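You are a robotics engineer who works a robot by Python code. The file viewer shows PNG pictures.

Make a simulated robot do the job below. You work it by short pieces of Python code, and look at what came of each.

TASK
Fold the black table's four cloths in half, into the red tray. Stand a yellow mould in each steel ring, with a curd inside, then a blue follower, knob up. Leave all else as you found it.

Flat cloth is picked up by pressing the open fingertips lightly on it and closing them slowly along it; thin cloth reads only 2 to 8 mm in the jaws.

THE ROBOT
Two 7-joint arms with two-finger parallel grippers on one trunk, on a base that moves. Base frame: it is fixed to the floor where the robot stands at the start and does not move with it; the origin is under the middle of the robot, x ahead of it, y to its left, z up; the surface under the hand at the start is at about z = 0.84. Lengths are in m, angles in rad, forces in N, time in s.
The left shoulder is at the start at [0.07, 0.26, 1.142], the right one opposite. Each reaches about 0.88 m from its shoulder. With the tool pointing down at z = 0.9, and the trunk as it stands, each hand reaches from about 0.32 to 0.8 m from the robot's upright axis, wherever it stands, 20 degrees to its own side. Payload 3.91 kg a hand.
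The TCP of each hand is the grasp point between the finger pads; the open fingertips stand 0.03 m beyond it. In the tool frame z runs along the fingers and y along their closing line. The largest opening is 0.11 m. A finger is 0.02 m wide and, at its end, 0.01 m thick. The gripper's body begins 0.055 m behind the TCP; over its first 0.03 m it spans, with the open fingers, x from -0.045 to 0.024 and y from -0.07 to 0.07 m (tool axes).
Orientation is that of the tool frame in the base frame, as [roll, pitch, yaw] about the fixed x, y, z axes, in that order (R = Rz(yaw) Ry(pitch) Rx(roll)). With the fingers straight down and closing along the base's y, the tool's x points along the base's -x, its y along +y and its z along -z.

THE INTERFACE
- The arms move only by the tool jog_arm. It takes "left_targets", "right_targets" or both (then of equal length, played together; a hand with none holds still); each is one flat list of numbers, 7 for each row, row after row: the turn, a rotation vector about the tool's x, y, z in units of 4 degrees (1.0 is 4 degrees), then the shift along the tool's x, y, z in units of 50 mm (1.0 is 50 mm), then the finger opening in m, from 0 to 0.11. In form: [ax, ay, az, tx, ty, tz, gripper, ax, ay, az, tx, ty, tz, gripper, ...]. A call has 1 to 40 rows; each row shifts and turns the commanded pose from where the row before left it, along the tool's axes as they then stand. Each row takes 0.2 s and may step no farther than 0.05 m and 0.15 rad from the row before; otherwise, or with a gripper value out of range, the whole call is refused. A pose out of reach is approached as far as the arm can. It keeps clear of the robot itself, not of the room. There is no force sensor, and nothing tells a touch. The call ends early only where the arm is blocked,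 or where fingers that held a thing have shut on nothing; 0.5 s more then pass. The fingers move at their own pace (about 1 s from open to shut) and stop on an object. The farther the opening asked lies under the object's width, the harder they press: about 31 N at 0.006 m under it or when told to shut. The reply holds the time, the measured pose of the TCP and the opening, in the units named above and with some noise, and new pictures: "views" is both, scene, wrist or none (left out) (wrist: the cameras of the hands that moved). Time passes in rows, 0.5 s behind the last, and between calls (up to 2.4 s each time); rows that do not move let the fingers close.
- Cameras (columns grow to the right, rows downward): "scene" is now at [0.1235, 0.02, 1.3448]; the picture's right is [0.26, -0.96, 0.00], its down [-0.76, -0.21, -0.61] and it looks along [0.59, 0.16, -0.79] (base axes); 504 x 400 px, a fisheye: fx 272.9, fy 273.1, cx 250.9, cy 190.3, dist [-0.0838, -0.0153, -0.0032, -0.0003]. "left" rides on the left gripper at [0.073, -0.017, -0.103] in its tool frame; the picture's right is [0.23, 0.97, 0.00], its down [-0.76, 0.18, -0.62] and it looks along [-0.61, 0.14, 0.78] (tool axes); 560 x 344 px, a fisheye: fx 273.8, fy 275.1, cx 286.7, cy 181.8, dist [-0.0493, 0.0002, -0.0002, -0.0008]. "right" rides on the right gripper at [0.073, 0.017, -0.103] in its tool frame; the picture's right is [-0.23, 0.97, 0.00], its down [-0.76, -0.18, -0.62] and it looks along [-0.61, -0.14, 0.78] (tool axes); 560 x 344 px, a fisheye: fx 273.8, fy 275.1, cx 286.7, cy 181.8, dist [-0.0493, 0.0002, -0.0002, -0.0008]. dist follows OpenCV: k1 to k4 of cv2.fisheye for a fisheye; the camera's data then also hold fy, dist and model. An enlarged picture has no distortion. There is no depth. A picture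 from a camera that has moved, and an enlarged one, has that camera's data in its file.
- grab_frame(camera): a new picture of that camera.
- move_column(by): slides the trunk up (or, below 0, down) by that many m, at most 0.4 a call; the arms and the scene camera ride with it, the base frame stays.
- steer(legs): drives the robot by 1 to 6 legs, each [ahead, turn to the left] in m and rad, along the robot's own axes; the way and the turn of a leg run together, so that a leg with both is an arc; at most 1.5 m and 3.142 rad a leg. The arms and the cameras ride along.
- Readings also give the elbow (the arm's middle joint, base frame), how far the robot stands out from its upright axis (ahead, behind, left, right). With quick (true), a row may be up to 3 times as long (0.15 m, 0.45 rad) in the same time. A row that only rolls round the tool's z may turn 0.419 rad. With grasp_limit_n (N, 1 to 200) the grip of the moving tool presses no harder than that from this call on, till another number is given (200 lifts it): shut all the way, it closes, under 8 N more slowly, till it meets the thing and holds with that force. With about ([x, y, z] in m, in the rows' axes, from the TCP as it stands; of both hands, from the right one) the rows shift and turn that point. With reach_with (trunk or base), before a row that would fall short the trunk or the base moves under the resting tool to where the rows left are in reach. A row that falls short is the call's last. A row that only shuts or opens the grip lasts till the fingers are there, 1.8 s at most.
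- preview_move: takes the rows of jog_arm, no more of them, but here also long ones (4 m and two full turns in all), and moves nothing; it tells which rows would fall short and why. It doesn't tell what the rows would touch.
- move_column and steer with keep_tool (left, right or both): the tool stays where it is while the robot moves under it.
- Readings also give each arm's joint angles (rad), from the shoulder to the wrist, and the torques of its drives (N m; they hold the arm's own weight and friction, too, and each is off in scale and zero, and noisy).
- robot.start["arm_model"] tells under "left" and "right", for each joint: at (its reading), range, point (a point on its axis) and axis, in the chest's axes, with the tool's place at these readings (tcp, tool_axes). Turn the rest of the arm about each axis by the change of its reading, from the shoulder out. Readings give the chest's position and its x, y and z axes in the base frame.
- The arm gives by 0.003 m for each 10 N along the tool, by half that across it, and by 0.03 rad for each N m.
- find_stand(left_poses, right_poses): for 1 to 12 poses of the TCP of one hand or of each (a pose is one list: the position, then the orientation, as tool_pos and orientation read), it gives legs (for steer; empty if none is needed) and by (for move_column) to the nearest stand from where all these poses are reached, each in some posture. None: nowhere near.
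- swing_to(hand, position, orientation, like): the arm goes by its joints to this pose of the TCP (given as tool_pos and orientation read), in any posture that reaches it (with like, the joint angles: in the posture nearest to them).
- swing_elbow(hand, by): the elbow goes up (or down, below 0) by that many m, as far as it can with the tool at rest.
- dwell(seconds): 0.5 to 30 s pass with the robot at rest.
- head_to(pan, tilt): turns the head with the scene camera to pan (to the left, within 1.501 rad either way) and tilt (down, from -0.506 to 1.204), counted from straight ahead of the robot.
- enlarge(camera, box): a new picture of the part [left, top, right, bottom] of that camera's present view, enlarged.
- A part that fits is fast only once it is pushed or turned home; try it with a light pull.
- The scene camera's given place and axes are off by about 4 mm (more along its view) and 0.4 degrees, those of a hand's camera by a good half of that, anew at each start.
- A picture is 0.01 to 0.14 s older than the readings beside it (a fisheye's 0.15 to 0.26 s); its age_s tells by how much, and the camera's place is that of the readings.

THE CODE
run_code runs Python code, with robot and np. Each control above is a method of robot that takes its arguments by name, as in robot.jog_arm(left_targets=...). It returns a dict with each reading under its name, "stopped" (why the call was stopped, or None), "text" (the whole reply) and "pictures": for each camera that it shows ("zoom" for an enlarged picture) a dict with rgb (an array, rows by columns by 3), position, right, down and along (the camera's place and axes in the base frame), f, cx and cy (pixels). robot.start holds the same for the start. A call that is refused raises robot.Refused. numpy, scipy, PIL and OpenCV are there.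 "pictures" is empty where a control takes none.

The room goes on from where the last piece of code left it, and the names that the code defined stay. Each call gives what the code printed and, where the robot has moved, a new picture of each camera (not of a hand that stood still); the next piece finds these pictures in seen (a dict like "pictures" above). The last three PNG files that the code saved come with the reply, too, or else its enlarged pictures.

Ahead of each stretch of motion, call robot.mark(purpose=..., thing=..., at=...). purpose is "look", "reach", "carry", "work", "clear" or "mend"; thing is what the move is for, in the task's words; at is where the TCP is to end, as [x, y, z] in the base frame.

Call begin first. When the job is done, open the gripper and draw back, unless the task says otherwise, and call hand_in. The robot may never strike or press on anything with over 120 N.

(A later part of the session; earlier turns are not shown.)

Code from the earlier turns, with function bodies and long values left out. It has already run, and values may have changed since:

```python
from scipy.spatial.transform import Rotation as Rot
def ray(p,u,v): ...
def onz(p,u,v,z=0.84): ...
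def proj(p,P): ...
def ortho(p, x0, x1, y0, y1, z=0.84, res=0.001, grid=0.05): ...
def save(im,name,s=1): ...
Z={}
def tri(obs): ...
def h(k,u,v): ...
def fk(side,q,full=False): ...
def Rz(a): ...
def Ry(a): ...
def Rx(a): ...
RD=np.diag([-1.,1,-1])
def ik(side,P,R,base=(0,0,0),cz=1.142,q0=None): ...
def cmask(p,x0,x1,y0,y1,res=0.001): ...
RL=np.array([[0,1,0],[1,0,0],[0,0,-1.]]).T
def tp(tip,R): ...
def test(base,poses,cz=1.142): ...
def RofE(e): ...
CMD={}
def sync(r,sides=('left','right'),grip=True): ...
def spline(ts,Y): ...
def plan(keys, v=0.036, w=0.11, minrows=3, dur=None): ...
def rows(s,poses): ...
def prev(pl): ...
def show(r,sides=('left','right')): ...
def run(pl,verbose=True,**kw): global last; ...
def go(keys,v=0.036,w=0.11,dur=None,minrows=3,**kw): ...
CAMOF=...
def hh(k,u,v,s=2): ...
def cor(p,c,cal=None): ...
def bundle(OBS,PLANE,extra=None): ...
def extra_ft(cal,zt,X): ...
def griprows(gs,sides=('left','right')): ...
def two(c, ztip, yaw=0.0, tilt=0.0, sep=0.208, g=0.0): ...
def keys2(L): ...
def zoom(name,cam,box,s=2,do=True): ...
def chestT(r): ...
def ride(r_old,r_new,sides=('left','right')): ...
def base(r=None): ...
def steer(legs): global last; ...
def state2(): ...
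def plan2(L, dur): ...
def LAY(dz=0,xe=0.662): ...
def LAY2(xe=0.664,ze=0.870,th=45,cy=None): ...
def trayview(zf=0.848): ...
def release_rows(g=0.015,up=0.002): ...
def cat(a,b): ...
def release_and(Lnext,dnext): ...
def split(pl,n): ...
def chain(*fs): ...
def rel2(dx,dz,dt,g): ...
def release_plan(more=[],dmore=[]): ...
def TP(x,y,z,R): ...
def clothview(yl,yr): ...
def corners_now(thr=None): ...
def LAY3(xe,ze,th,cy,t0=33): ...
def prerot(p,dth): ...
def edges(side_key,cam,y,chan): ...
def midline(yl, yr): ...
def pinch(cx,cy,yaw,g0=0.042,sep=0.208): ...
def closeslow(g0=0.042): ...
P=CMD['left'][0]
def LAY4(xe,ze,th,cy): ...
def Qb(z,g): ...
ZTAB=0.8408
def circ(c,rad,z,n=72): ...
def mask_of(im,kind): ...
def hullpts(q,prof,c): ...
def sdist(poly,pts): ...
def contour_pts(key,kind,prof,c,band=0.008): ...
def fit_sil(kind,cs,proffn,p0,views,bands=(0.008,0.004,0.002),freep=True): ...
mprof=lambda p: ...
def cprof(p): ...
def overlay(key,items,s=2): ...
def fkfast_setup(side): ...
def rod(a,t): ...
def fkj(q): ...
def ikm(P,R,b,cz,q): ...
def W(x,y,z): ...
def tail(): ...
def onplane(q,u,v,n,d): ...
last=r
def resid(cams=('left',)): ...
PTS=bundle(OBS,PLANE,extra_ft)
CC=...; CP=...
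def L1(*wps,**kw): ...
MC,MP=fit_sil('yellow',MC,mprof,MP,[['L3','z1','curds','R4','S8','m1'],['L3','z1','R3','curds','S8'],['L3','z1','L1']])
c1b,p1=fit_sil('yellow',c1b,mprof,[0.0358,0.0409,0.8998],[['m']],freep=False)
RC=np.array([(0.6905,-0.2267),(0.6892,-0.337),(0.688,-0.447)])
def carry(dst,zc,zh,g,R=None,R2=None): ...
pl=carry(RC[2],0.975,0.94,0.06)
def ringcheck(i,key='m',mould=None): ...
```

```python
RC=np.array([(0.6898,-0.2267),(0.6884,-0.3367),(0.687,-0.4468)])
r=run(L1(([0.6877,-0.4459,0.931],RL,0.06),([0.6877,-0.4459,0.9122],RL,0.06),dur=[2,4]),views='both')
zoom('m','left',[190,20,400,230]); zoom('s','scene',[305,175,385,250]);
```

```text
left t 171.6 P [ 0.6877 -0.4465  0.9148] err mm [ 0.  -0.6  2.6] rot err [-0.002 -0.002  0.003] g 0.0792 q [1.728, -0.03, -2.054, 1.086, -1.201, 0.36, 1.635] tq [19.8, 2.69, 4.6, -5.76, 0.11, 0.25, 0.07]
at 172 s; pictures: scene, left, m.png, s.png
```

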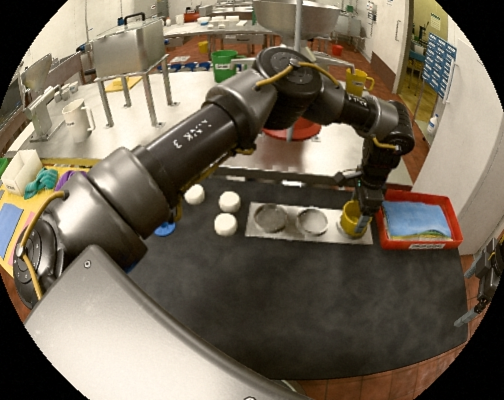

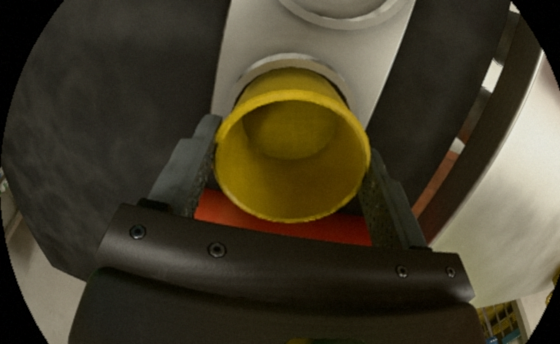

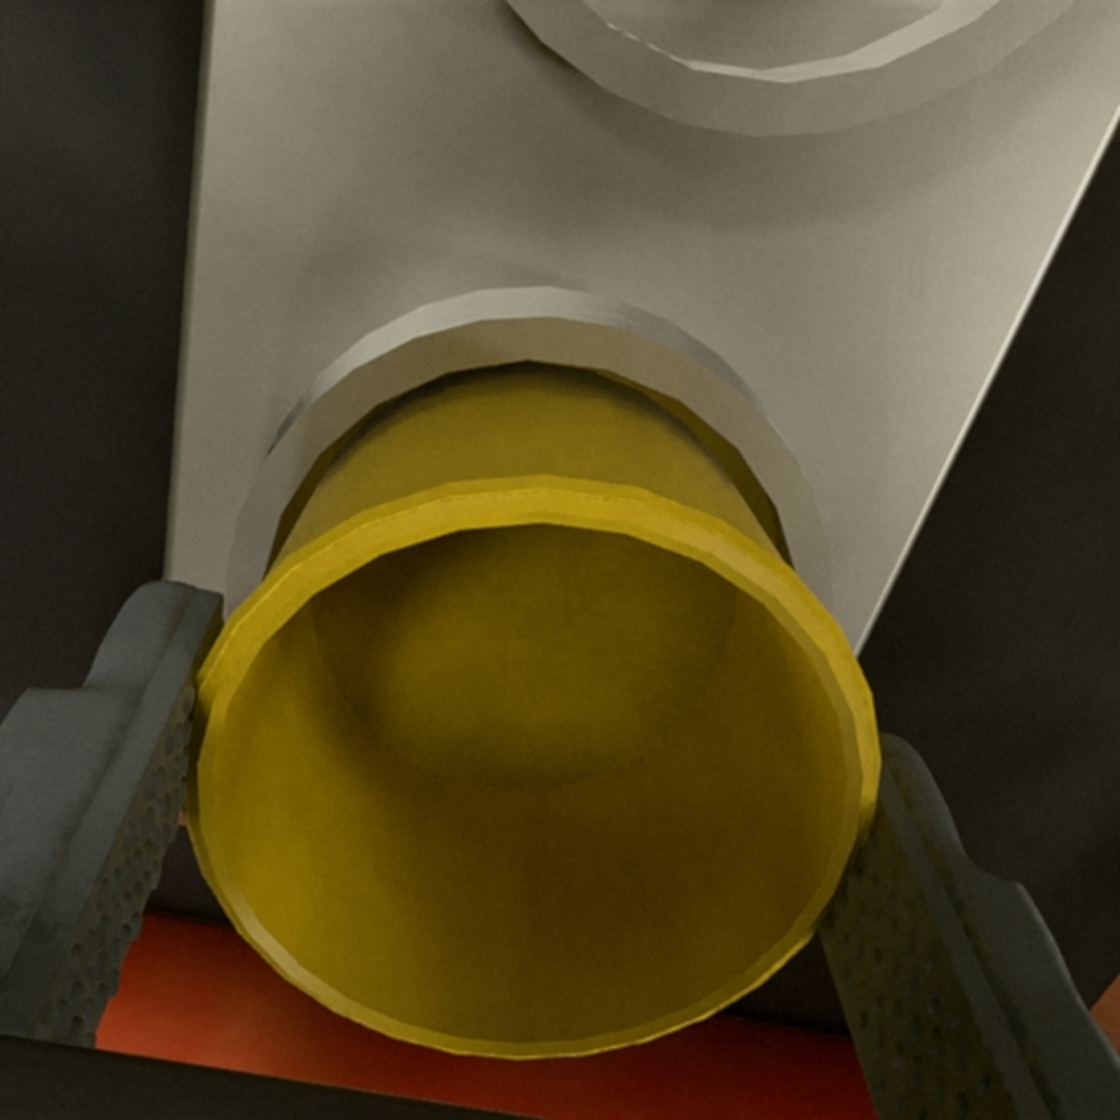

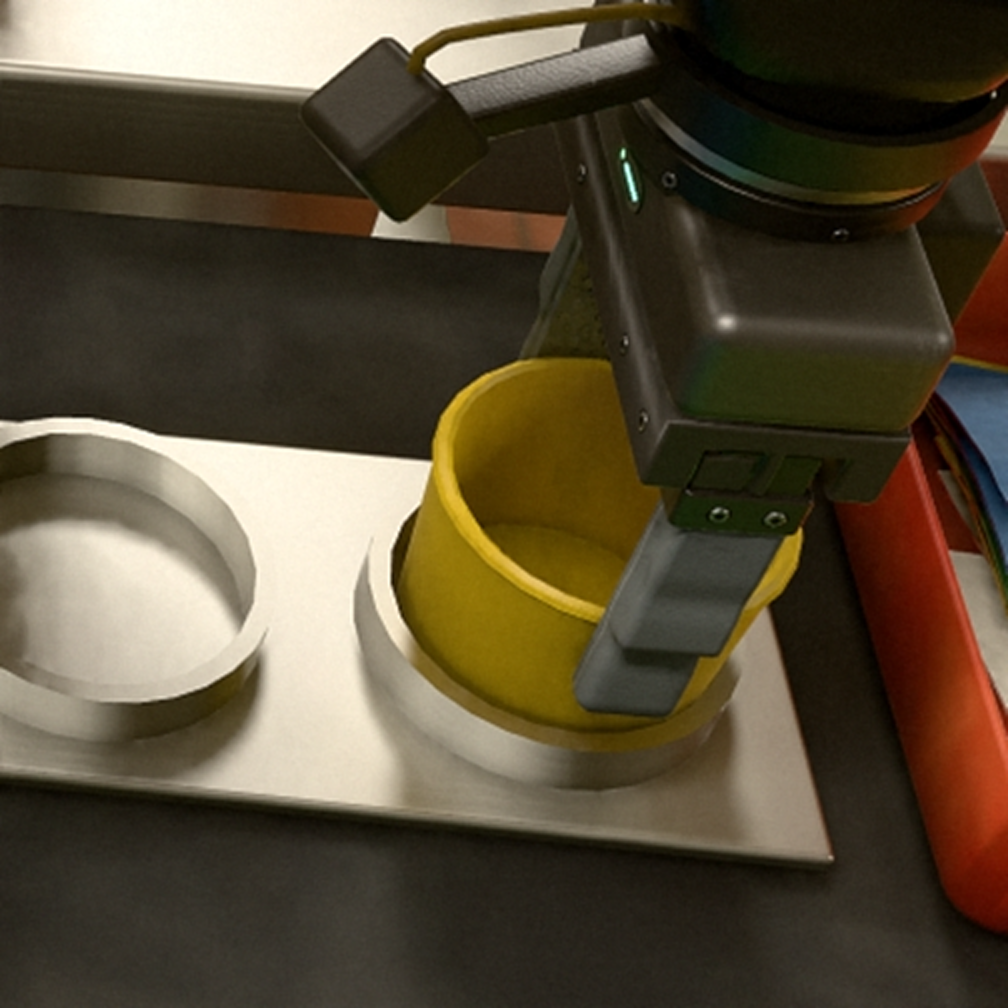

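```python
def letgo(g,thing,dz=0.0015):
    robot.mark(purpose='clear',thing=thing,at=[float(x) for x in CMD['left'][0].round(3)])
    return run(griprows([g],('left',)),verbose=False)
def reach(dst,zc,zh,g,R2=None,g1=None,up=0.035):
    P=CMD['left'][0]; R=CMD['left'][1]; R2=R if R2 is None else R2; g1=CMD['left'][2] if g1 is None else g1
    d=np.array(dst)-P[:2]; n=np.linalg.norm(d); u=d/n
    rv=Rot.from_matrix(R2@R.T).as_rotvec(); Rm=lambda f: Rot.from_rotvec(rv*f).as_matrix()@R
    return L1(([*(P[:2]+u*0.002),P[2]+up],R,g1),([*(P[:2]+u*min(0.06,n*0.3)),zc],Rm(0.12),g1),([*(np.array(dst)-u*min(0.04,n*0.25)),zc-0.003],Rm(0.93),g),([*dst,zh],R2,g),v=0.042,dur=[2.5,2,0,3.5])
pl=chain(lambda:griprows([0.096],('left',)),lambda:reach(MC[1],0.975,0.95,0.096)); print(len(pl['left']),prev(pl))
letgo(0.096,'yellow mould')
robot.mark(purpose='reach',thing='yellow mould',at=[*MC[1].round(3),0.91])
r=run(reach(MC[1],0.975,0.95,0.096),views='both')
MPF=[0.0356,0.0403,0.9003]
zoom('m','left',[170,30,420,250],do=False)
c2,_=fit_sil('yellow',MC[1:2],mprof,MPF,[['m']],freep=False)
save(overlay('m',[(c2[0],MPF[1],MPF[2]),(c2[0],MPF[0],ZTAB)]),'a.png')
zoom('s','scene',[305,175,385,250]);
```

```text
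23 every row is in reach
left t 177.2 P [0.7656 0.1822 0.9494] err mm [ 0.8  0.1 -0.6] rot err [-0.005  0.002  0.003] g 0.0963 q [2.29, 1.379, -2.428, 1.513, -1.429, 0.141, 0.578] tq [7.81, -13.0, 6.48, -4.58, 0.11, 0.17, 0.11]
yellow centres [[0.7662, 0.182]] par [0.0356 0.0403 0.9003] rms 0.0004
at 177 s; pictures: scene, left, a.png, s.png
```

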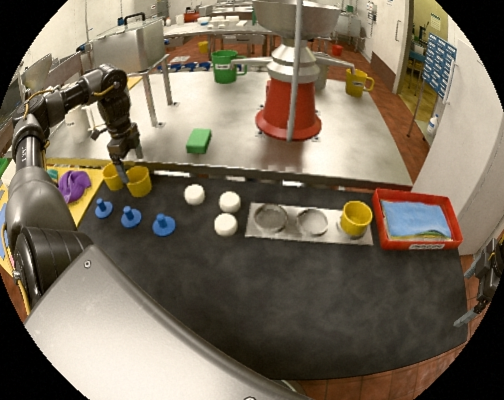

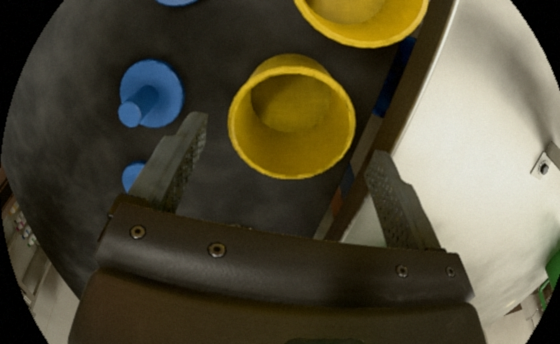

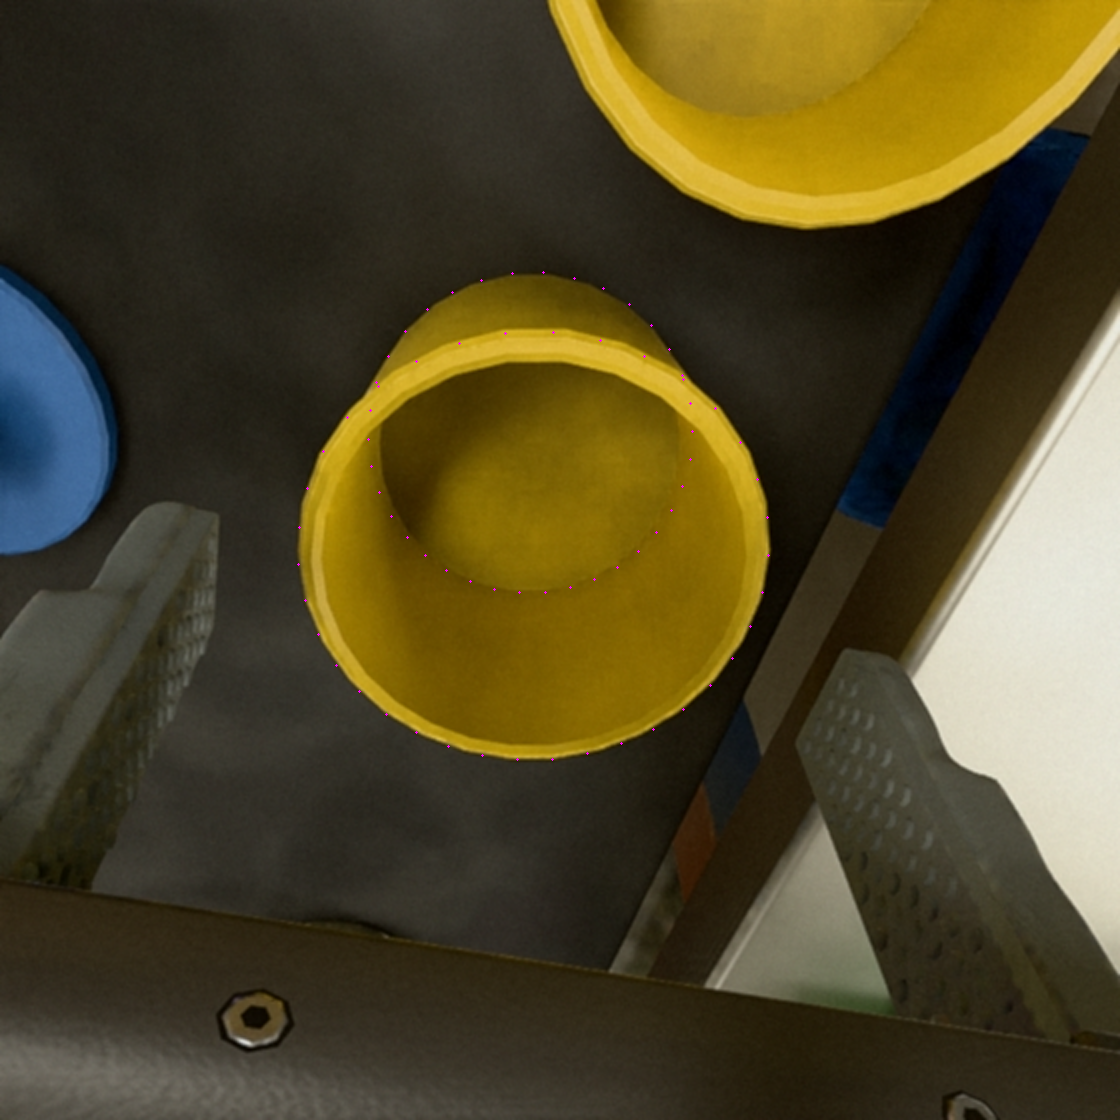

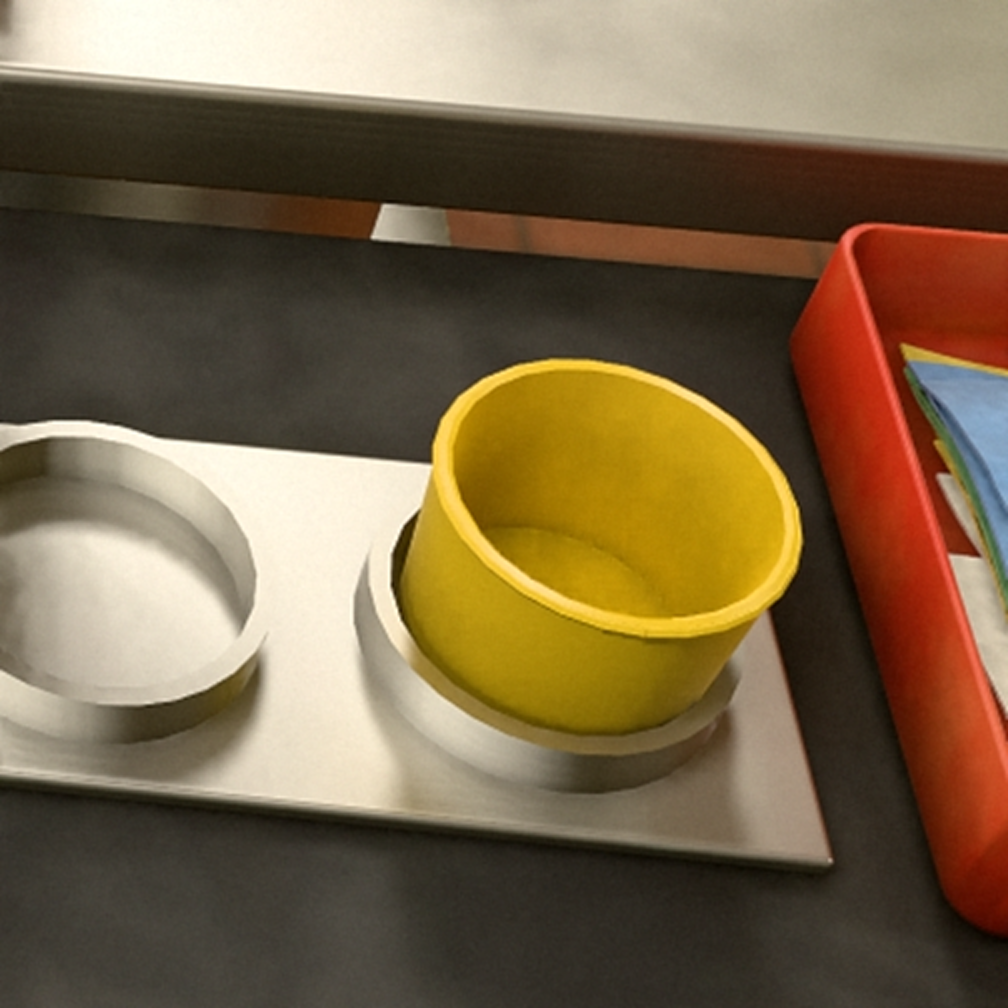

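```python
def grip_mould(c):
    e=np.array(last['left_tool_pos'][:2])-CMD['left'][0][:2]
    pl=chain(lambda:L1(([*(np.array(c)-e+[0,-0.0005]),0.9095],RL,0.096),dur=[4]),lambda:griprows([0.06],('left',)))
    r=run(pl,grasp_limit_n=8)
    assert 0.076<r['left_grip_width']<0.083
    zoom('m','left',[170,30,420,250],do=False)
    cm,_=fit_sil('yellow',[c],mprof,MPF,[['m']],freep=False)
    off=cm[0]-np.array(r['left_tool_pos'][:2]); print('offset',off.round(4)); return off
off=grip_mould(c2[0])
robot.mark(purpose='carry',thing='yellow mould',at=[*RC[1].round(3),0.915])
pl=carry(RC[1]-off,0.975,0.94,0.06); print(prev(pl))
r=run(pl,views='both')
zoom('m','left',[190,20,400,230],do=False); ringcheck(1)
```

```text
left t 180.1 P [0.7661 0.1811 0.9092] err mm [ 0.7 -0.3 -0.3] rot err [-0.     0.004  0.002] g 0.0787 q [2.077, 1.386, -2.313, 1.501, -1.337, 0.108, 0.583] tq [8.47, -8.74, 6.68, -5.0, 0.15, 0.2, 0.11]
yellow centres [[0.7662, 0.1813]] par [0.0356 0.0403 0.9003] rms 0.0005
offset [0.0001 0.0002]
every row is in reach
left t 184.6 P [ 0.6876 -0.3373  0.9406] err mm [-0.7 -0.4  0.6] rot err [-0.    -0.002 -0.005] g 0.0787 q [1.862, 0.276, -2.091, 1.587, -1.129, 0.272, 1.78] tq [21.08, 2.33, 6.23, -5.76, 0.18, 0.03, 0.16]
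at 185 s; pictures: scene, left, a.png, o.png
```

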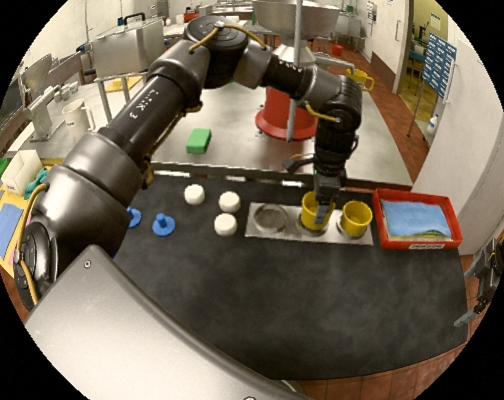

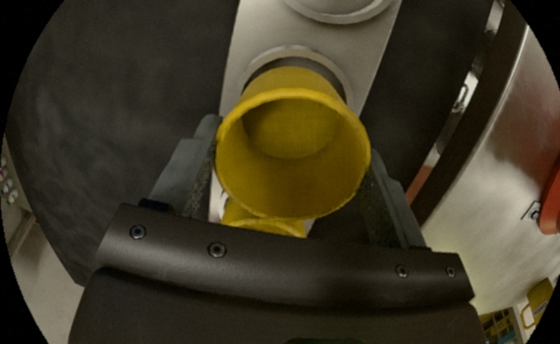

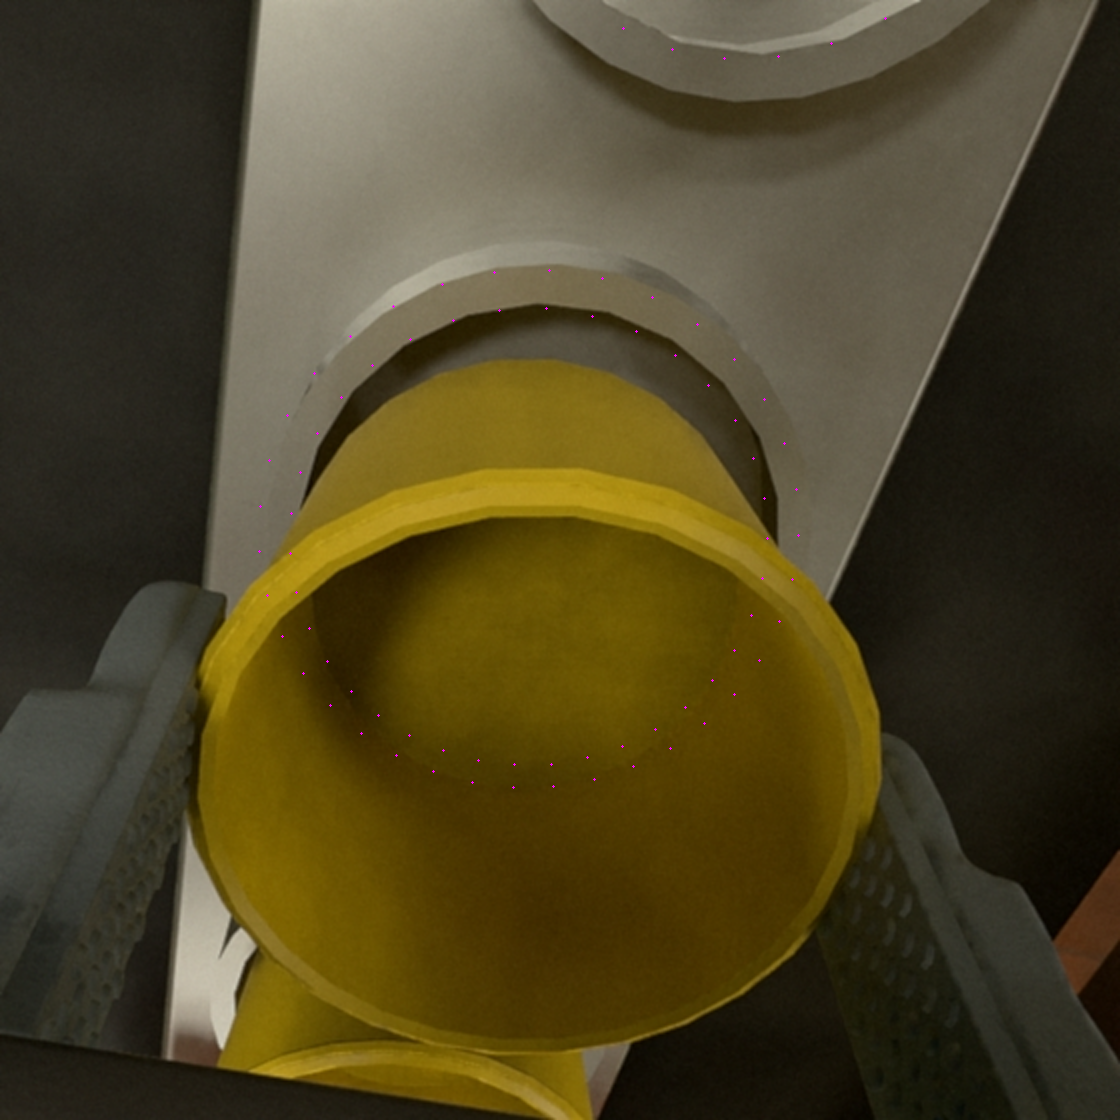

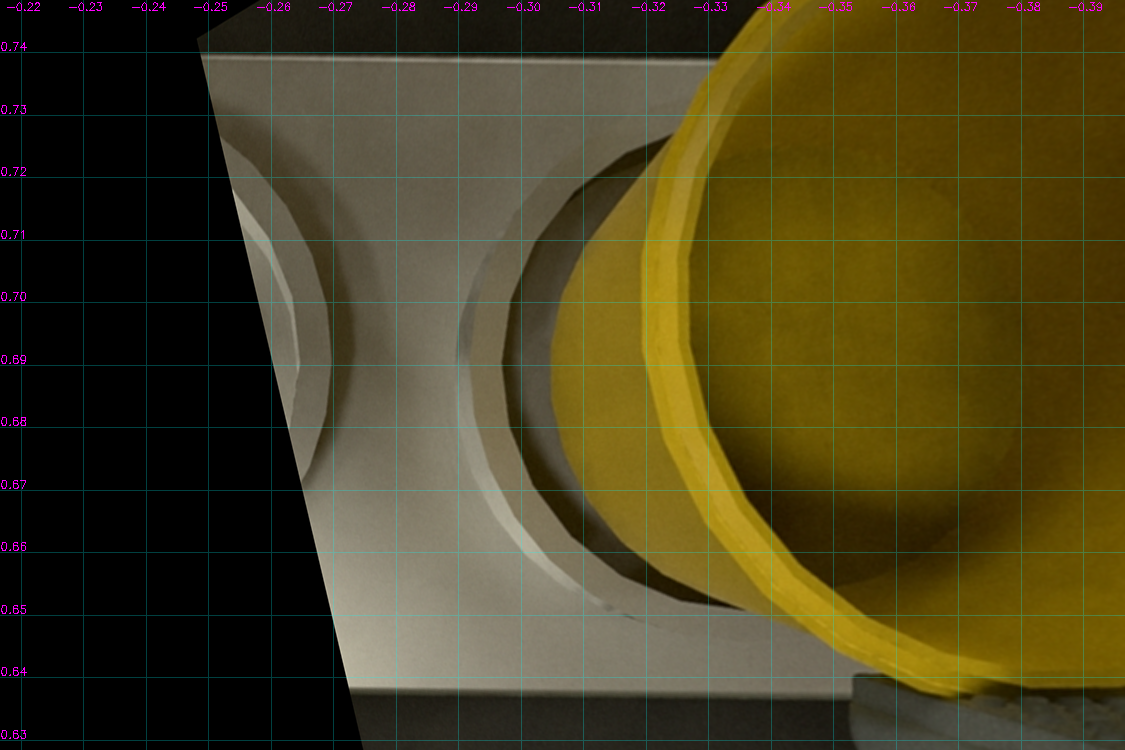

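```python
RC[1]=(0.6896,-0.336); RC[0]=(0.6912,-0.2258)
def set_mould(i,off):
    e=np.array(last['left_tool_pos'][:2])-CMD['left'][0][:2]; t=RC[i]-off-e*0.7
    r=run(L1(([*t,0.932],RL,0.06),([*t,0.9138],RL,0.06),dur=[2,4]))
    assert r['left_tool_pos'][2]<0.9175
set_mould(1,off)
pl=chain(lambda:griprows([0.096],('left',)),lambda:reach(MC[2]+[0.001,0],0.97,0.95,0.096)); t=prev(pl); print(len(pl['left']),t)
assert 'every row' in t
letgo(0.096,'yellow mould')
robot.mark(purpose='reach',thing='yellow mould',at=[*MC[2].round(3),0.91])
r=run(reach(MC[2]+[0.001,0],0.97,0.95,0.096),views='both')
zoom('m','left',[170,30,420,250],do=False)
c3,_=fit_sil('yellow',MC[2:3],mprof,MPF,[['m']],freep=False)
save(overlay('m',[(c3[0],MPF[1],MPF[2]),(c3[0],MPF[0],ZTAB)]),'a.png')
zoom('s','scene',[245,175,385,250]);
```

```text
left t 186.2 P [ 0.6895 -0.336   0.915 ] err mm [-0.5 -0.1  1.2] rot err [-0.002 -0.002 -0.005] g 0.0787 q [1.812, 0.276, -2.101, 1.566, -1.107, 0.232, 1.766] tq [20.01, 2.67, 5.17, -5.35, 0.11, 0.11, 0.1]
23 left hand would fall short: row 19 (row 19: joint 3, 5 at its end (1 is at the shoulder); short by 0.021 m and 0.0 rad; another posture of the arm reaches the last pose; with reach_with the robot looks for a place from which the rows are in reach)
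Traceback (most recent call last):
  File "code75", line 9, in <module>
    assert 'every row' in t
           ^^^^^^^^^^^^^^^^
AssertionError
at 186 s; pictures: scene, left
```

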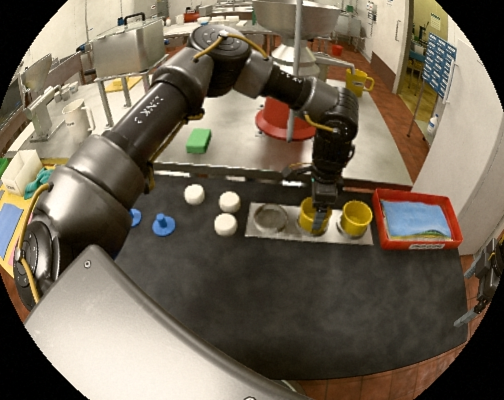

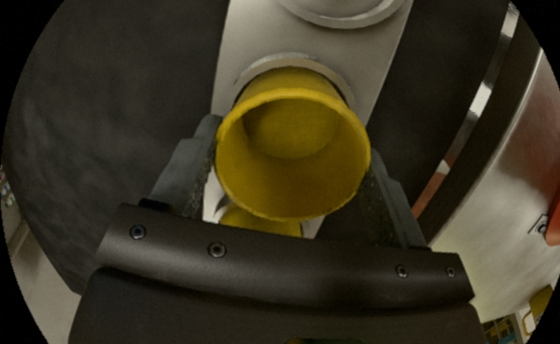

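```python
def tcp_for(c,zc,R,dcont=0.0105): return np.array([c[0],c[1],zc])-dcont*R[:,2]
for tl in(8,14,20):
    Rt=Rx(np.radians(tl))@RL
    T=tcp_for(MC[2]+[0.001,0],0.899,Rt)
    pl=chain(lambda:reach(T[:2],0.965,0.948,0.096,R2=Rt,g1=0.096),lambda:L1((T,Rt,0.096),dur=[4]),lambda:L1((T+[-0.003,-0.01,0.05],Rt,0.096),(T+[-0.03,-0.15,0.06],Rt,0.096)))
    print(tl,len(pl['left']),prev(pl))
    T=tcp_for(PTS['k3'],0.872,Rt,0.02)
    pl=chain(lambda:reach(T[:2],0.97,0.93,0.05,R2=Rt,g1=0.096),lambda:L1((T,Rt,0.096),dur=[4]),lambda:L1((T+[0,-0.01,0.05],Rt,0.096),(T+[0.01,-0.15,0.07],Rt,0.096)))
    print('  follower',len(pl['left']),prev(pl))
```

```text
8 32 left hand would fall short: row 18, 29 (row 18: joint 3, 5 at its end (1 is at the shoulder); short by 0.011 m and 0.0 rad; another posture of the arm reaches the last pose; with reach_with the robot looks for a place from which the rows are in reach)
  follower 32 left hand would fall short: row 14, 15, 16, 17, 18, 19, 20 (row 14: joint 3, 5 at its end (1 is at the shoulder); short by 0.026 m and 0.0 rad; another posture of the arm reaches the last pose; with reach_with the robot looks for a place from which the rows are in reach)
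14 32 left hand would fall short: row 17, 18, 28 (row 17: joint 3, 5 at its end (1 is at the shoulder); short by 0.019 m and 0.0 rad; another posture of the arm reaches the last pose; with reach_with the robot looks for a place from which the rows are in reach)
  follower 31 left hand would fall short: row 13, 14, 15, 16, 17, 18, 19 (row 13: joint 3, 5 at its end (1 is at the shoulder); short by 0.008 m and 0.0 rad; another posture of the arm reaches the last pose; with reach_with the robot looks for a place from which the rows are in reach)
20 32 left hand would fall short: row 16, 17, 18, 28 (row 16: joint 3, 5 at its end (1 is at the shoulder); short by 0.012 m and 0.0 rad; another posture of the arm reaches the last pose; with reach_with the robot looks for a place from which the rows are in reach)
  follower 31 left hand would fall short: row 13, 14, 15, 16, 17, 18 (row 13: joint 3, 5 at its end (1 is at the shoulder); short by 0.009 m and 0.0 rad; another posture of the arm reaches the last pose; with reach_with the robot looks for a place from which the rows are in reach)
at 186 s; pictures: scene
```

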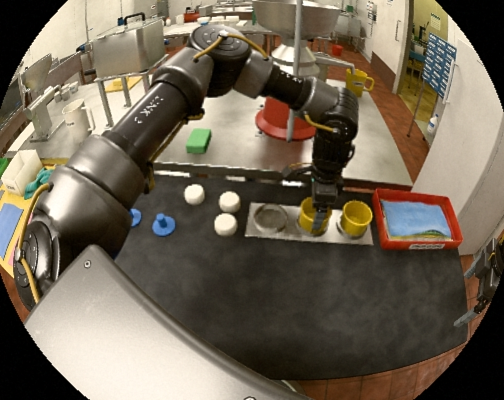

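```python
def emul(wps,dz,dth):
    b=base(); o=np.array([b[0],b[1],0]); D=Rz(-dth)
    return [(o+D@(np.array(P)-o)-[0,0,dz],D@R,g) for P,R,g in wps]
RC_=RD.copy()
def trial(dz,dth):
    out=[]
    seqs={'M3':[([0.70,-0.2,0.975],RL,.09),([0.77,0.24,0.965],RL,.09),([0.78,0.284,0.95],RL,.09),([0.78,0.284,0.91],RL,.09),([0.778,0.275,0.955],RL,.09),([0.76,0.15,0.97],RL,.09)],
      'F3':[([0.69,-0.2,0.98],RL,.09),([0.66,0.23,0.95],RL,.09),([0.6585,0.275,0.93],RL,.09),([0.6585,0.275,0.885],RL,.09),([0.66,0.265,0.93],RL,.09),([0.67,0.1,0.97],RL,.09)],
      'R3':[([0.688,-0.4,0.99],RL,.09),([0.687,-0.447,0.985],RL,.09),([0.687,-0.447,0.93],RL,.09)]}
    for n,w in seqs.items():
        pl=L1(*emul(w,dz,dth),v=0.047); t=prev(pl); out.append((n,'ok' if 'every row' in t else t[27:130]))
    print(dz,dth,out)
for dz,dth in[(0.05,0),(0.09,0),(0,0.15),(0,0.25),(0.04,0.15)]: trial(dz,dth)
```

```text
0.05 0 [('M3', 'ok'), ('F3', ' row 14, 15, 16, 17 (row 14: joint 3, 5 at its end (1 is at the shoulder); short by 0.031 m and 0.0 rad'), ('R3', 'ok')]
0.09 0 [('M3', 'ok'), ('F3', 'ok'), ('R3', 'ok')]
0 0.15 [('M3', 'ok'), ('F3', ' row 16 (row 16: joint 3, 5 at its end (1 is at the shoulder); short by 0.03 m and 0.0 rad; another pos'), ('R3', 'ok')]
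0 0.25 [('M3', 'ok'), ('F3', 'ok'), ('R3', ' row 7, 8 (row 7: joint 2 at its end (1 is at the shoulder); short by 0.016 m and 0.0 rad; no clear pos')]
0.04 0.15 [('M3', 'ok'), ('F3', 'ok'), ('R3', 'ok')]
at 186 s; pictures: scene
```

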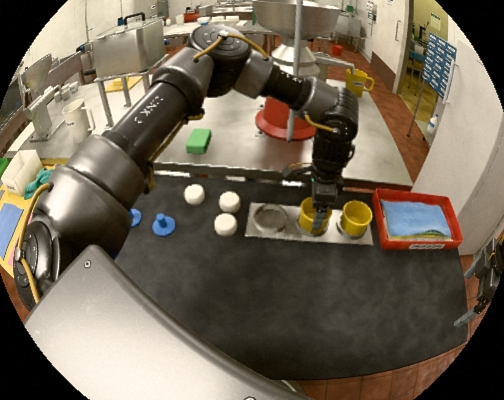

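```python
letgo(0.096,'yellow mould')
r=robot.move_column(by=0.09); ride(last,r); last=r; show(r,('left',))
robot.mark(purpose='reach',thing='yellow mould',at=[*MC[2].round(3),0.91])
pl=L1(([0.772,0.235,0.968],RL,0.096),([*(MC[2]+[0.001,0]),0.95],RL,0.096),v=0.042,dur=[0,3.5]); t=prev(pl); print(t); assert 'every row' in t
r=run(pl,views='both')
zoom('m','left',[170,30,420,250],do=False)
c3,_=fit_sil('yellow',MC[2:3],mprof,MPF,[['m']],freep=False)
save(overlay('m',[(c3[0],MPF[1],MPF[2]),(c3[0],MPF[0],ZTAB)]),'a.png')
zoom('s','scene',[235,200,375,275]);
```

```text
left t 188.7 P [ 0.6903 -0.3361  1.0034] err mm [-0.5  0.2 -0.4] rot err [ 0.     0.    -0.005] g 0.0955 q [1.813, 0.272, -2.11, 1.566, -1.098, 0.236, 1.768] tq [21.01, 2.42, 6.14, -5.72, -0.02, 0.23, 0.08]
every row is in reach
left t 193.2 P [0.7798 0.2843 0.9497] err mm [-0.5  0.5 -0.3] rot err [-0.003 -0.002  0.003] g 0.0955 q [1.806, 1.396, -2.246, 1.108, -1.185, 0.232, 0.232] tq [7.57, -3.92, 5.51, -5.29, 0.15, -0.03, 0.11]
yellow centres [[0.7815, 0.2844]] par [0.0356 0.0403 0.9003] rms 0.0004
at 193 s; pictures: scene, right, left, a.png, s.png
```

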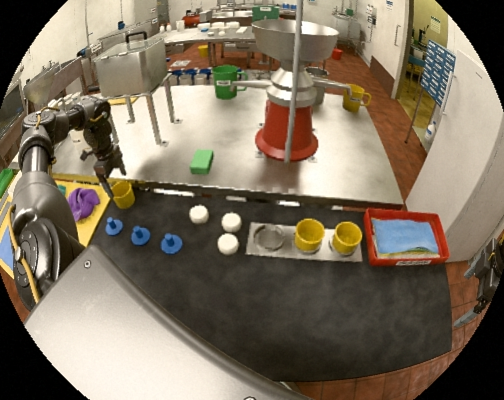

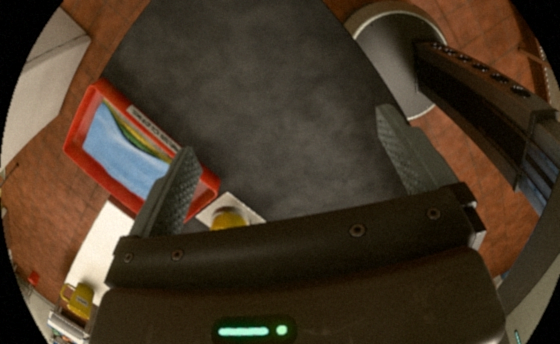

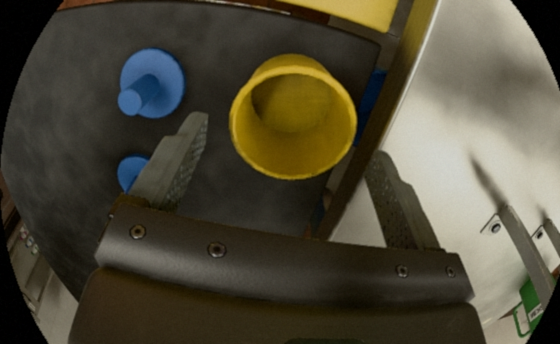

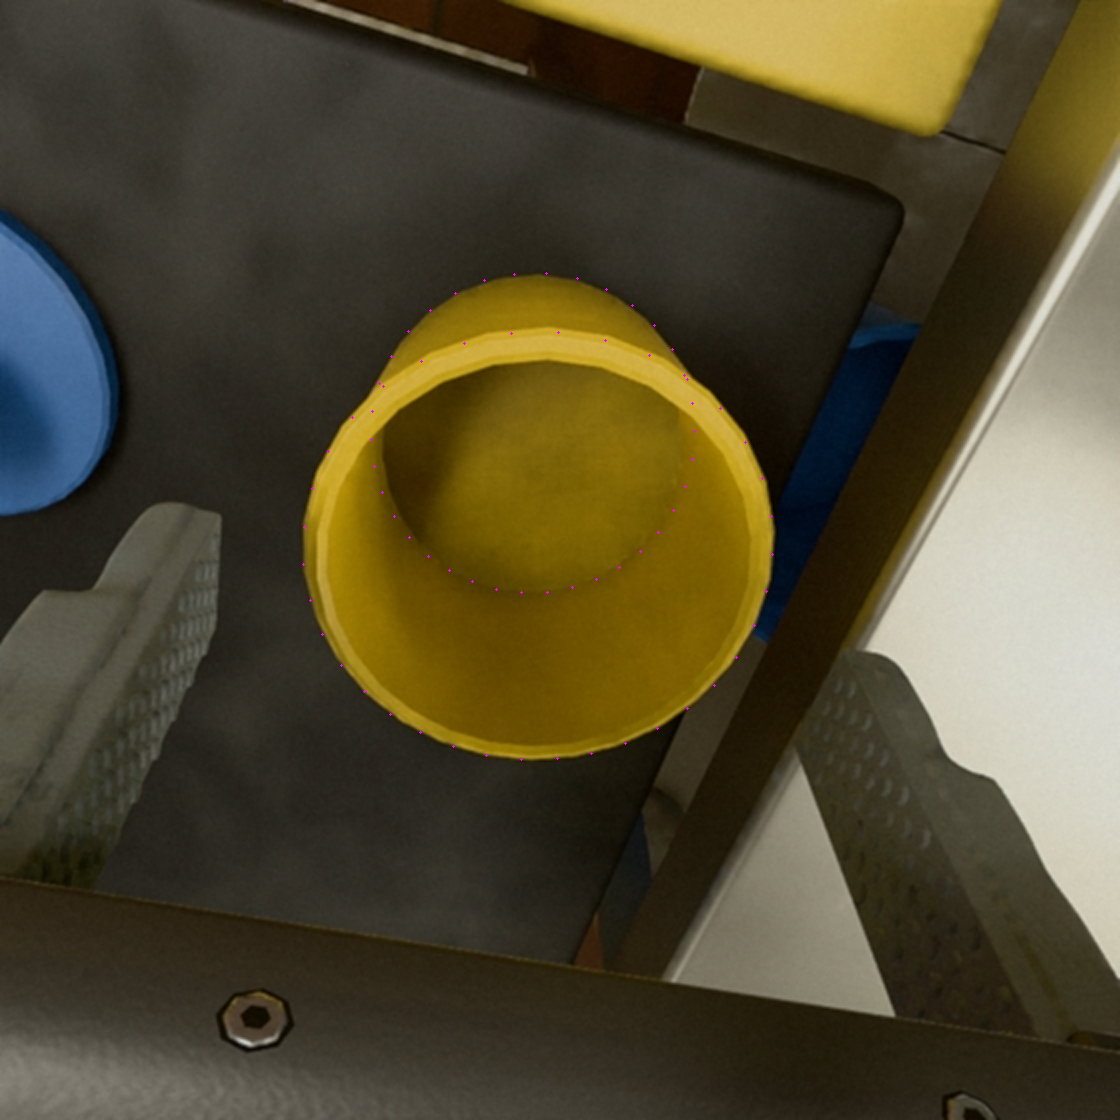

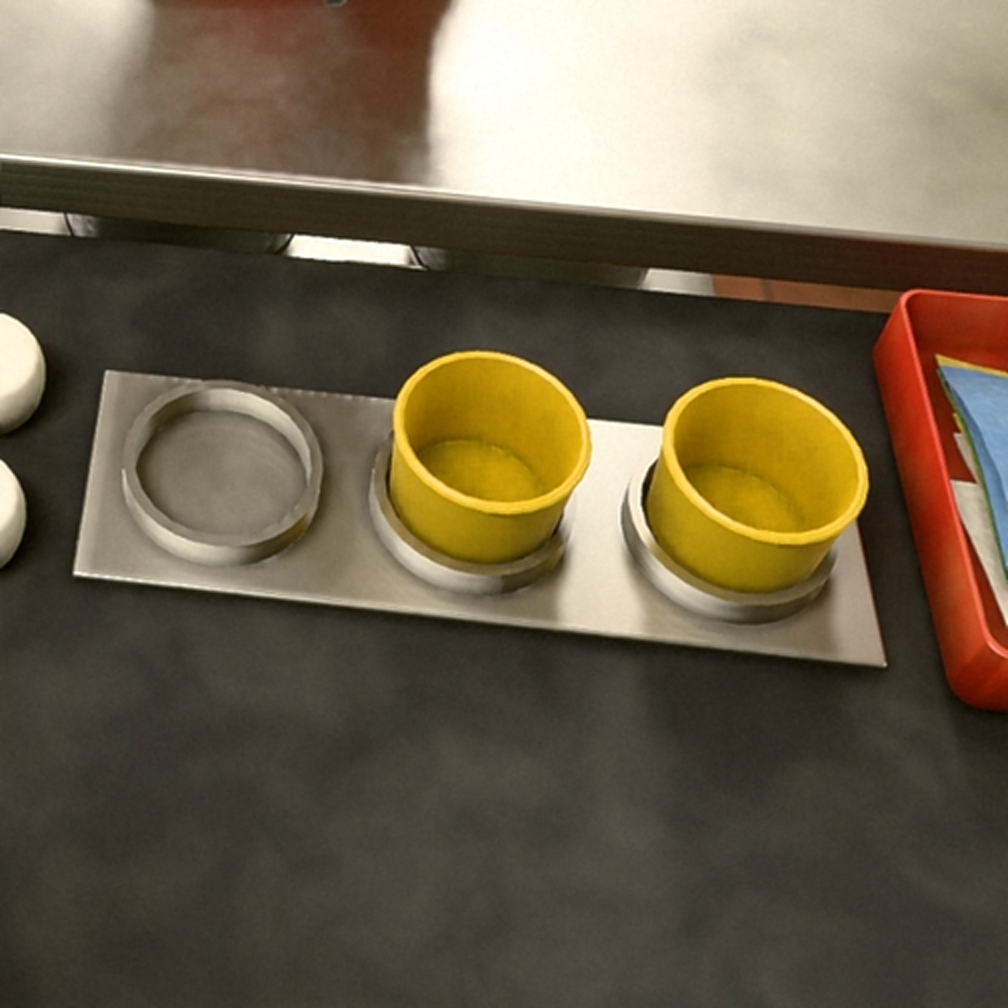

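```python
off=grip_mould(c3[0])
robot.mark(purpose='carry',thing='yellow mould',at=[*RC[0].round(3),0.915])
pl=carry(RC[0]-off,0.97,0.94,0.06); t=prev(pl); print(t); assert 'every row' in t
r=run(pl,views='both')
zoom('m','left',[190,20,400,230],do=False); ringcheck(0)
```

```text
left t 195.8 P [0.7816 0.2834 0.9094] err mm [-0.4 -0.  -0.1] rot err [-0.003 -0.002 -0.004] g 0.0792 q [1.571, 1.361, -2.133, 1.059, -1.066, 0.267, 0.25] tq [7.59, 1.68, 4.77, -5.99, 0.21, 0.1, 0.06]
yellow centres [[0.7818, 0.2824]] par [0.0356 0.0403 0.9003] rms 0.0006
offset [ 0.0002 -0.001 ]
every row is in reach
left t 200.2 P [ 0.6903 -0.2246  0.9407] err mm [-0.7  0.2  0.7] rot err [-0.003 -0.002 -0.004] g 0.0792 q [1.614, 0.586, -1.969, 1.763, -1.194, -0.037, 1.644] tq [18.68, 2.39, 6.35, -3.84, 0.17, 0.02, 0.07]
at 200 s; pictures: scene, left, a.png, o.png
```

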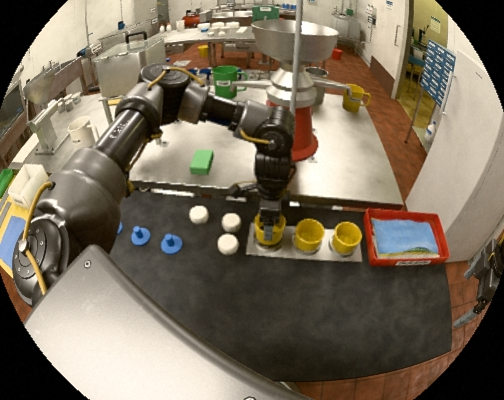

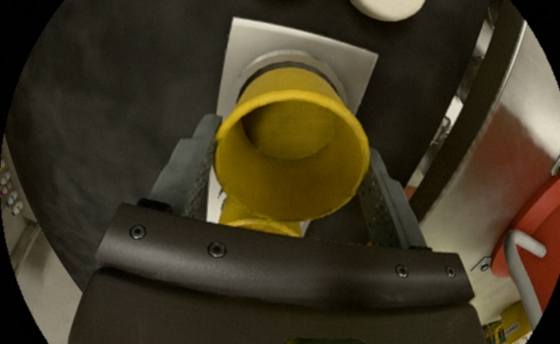

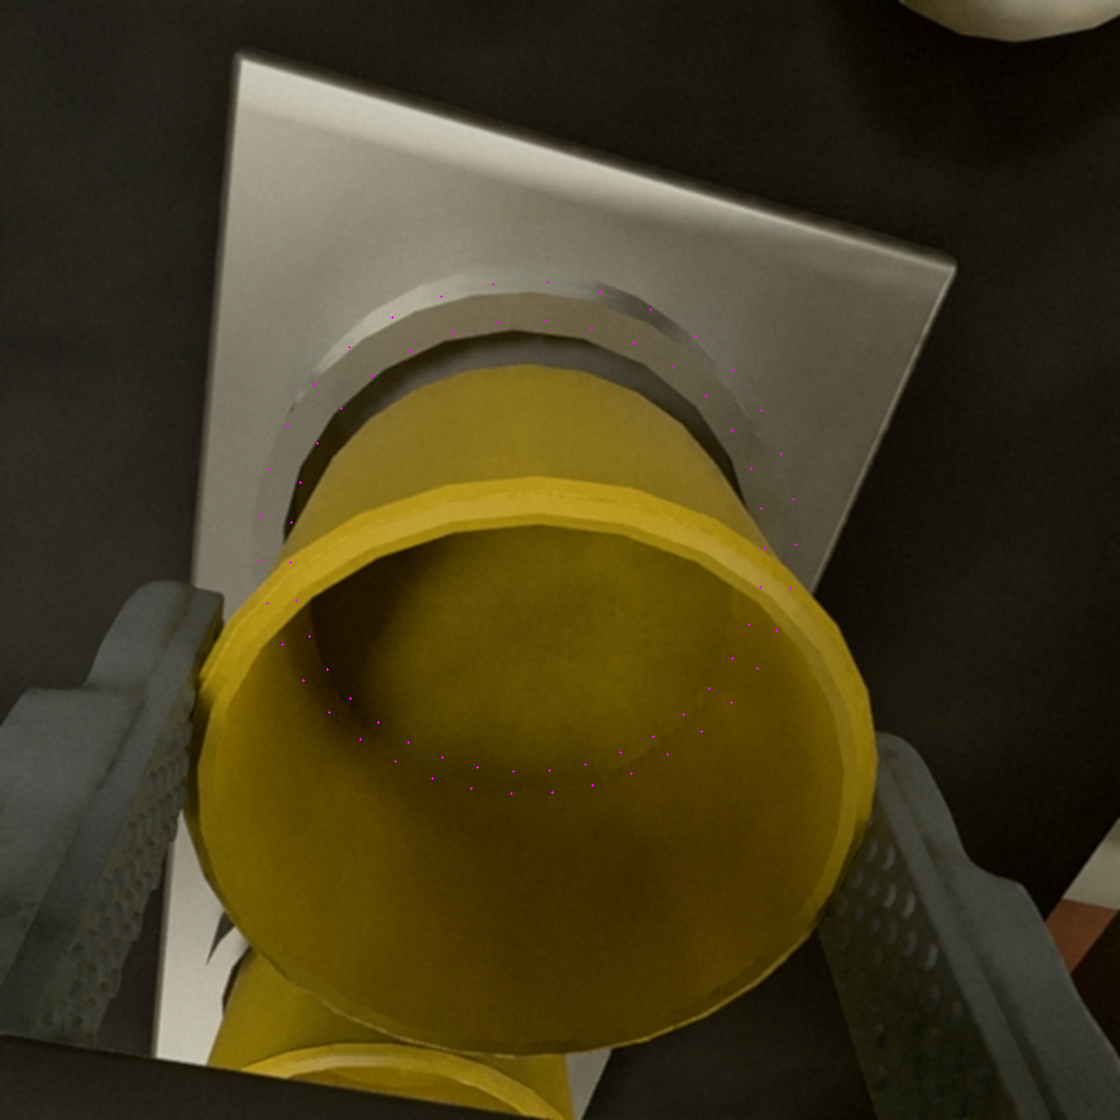

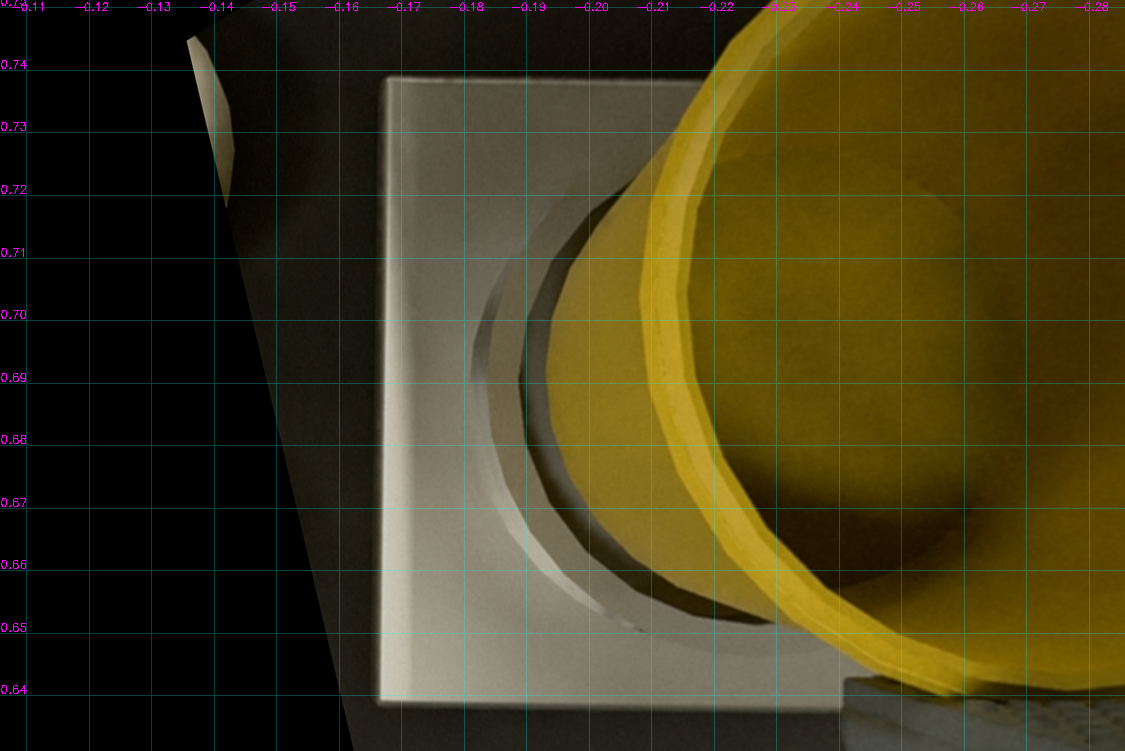

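```python
RC[0]=(0.690,-0.2275)
set_mould(0,off)
RY=Rz(0.55)@RL
letgo(0.096,'yellow mould')
robot.mark(purpose='reach',thing='curd',at=[*CC[2].round(3),0.884])
P=CMD['left'][0]
pl=L1((P+[0,0.001,0.036],RL,0.096),([0.672,-0.17,0.957],Rz(0.3)@RL,0.085),([*CC[2],0.93],RY,0.074),dur=[2.5,3,4]); t=prev(pl); print(t); assert 'every row' in t
r=run(pl,views='both')
zoom('m','left',[170,30,420,250],do=False)
Z['c3']=Z['m'];CAMOF['c3']='left'
CC,CP=fit_sil('white',CC,cprof,CP,[['L1','R4','z1','curds','S2','L3','S8'],['R4','S2','L3','L8','S8'],['R4','R1','S2','curds','L8','S8','c3']])
cc,_=fit_sil('white',CC[2:3],cprof,CP,[['m']],freep=False)
save(overlay('m',[(cc[0],CP[0],(CP[1]+ZTAB)/2),(CC[1],CP[0],(CP[1]+ZTAB)/2)]),'a.png')
zoom('s','scene',[185,190,325,275]);
```

```text
left t 202.0 P [ 0.6915 -0.2257  0.9184] err mm [1.2 1.  4.6] rot err [-0.004 -0.006  0.   ] g 0.0798 q [1.567, 0.572, -1.976, 1.719, -1.166, -0.066, 1.62] tq [13.89, -0.56, 5.32, -2.18, 1.11, 0.69, 0.12]
Traceback (most recent call last):
  File "code80", line 3, in <module>
    set_mould(0,off)
    ~~~~~~~~~^^^^^^^
  File "code75", line 6, in set_mould
    assert r['left_tool_pos'][2]<0.9175
           ^^^^^^^^^^^^^^^^^^^^^^^^^^^^
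AssertionError
at 202 s; pictures: scene, left
```

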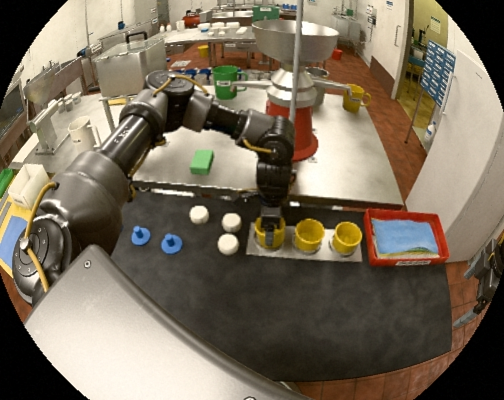

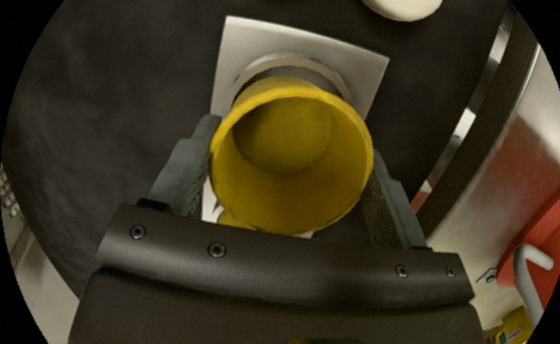

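```python
zoom('m','left',[185,20,400,245]); zoom('s','scene',[240,205,300,262]); zoom('rr','right',[190,185,270,240]);
```

```text
at 202 s; pictures: m.png, s.png, rr.png
```

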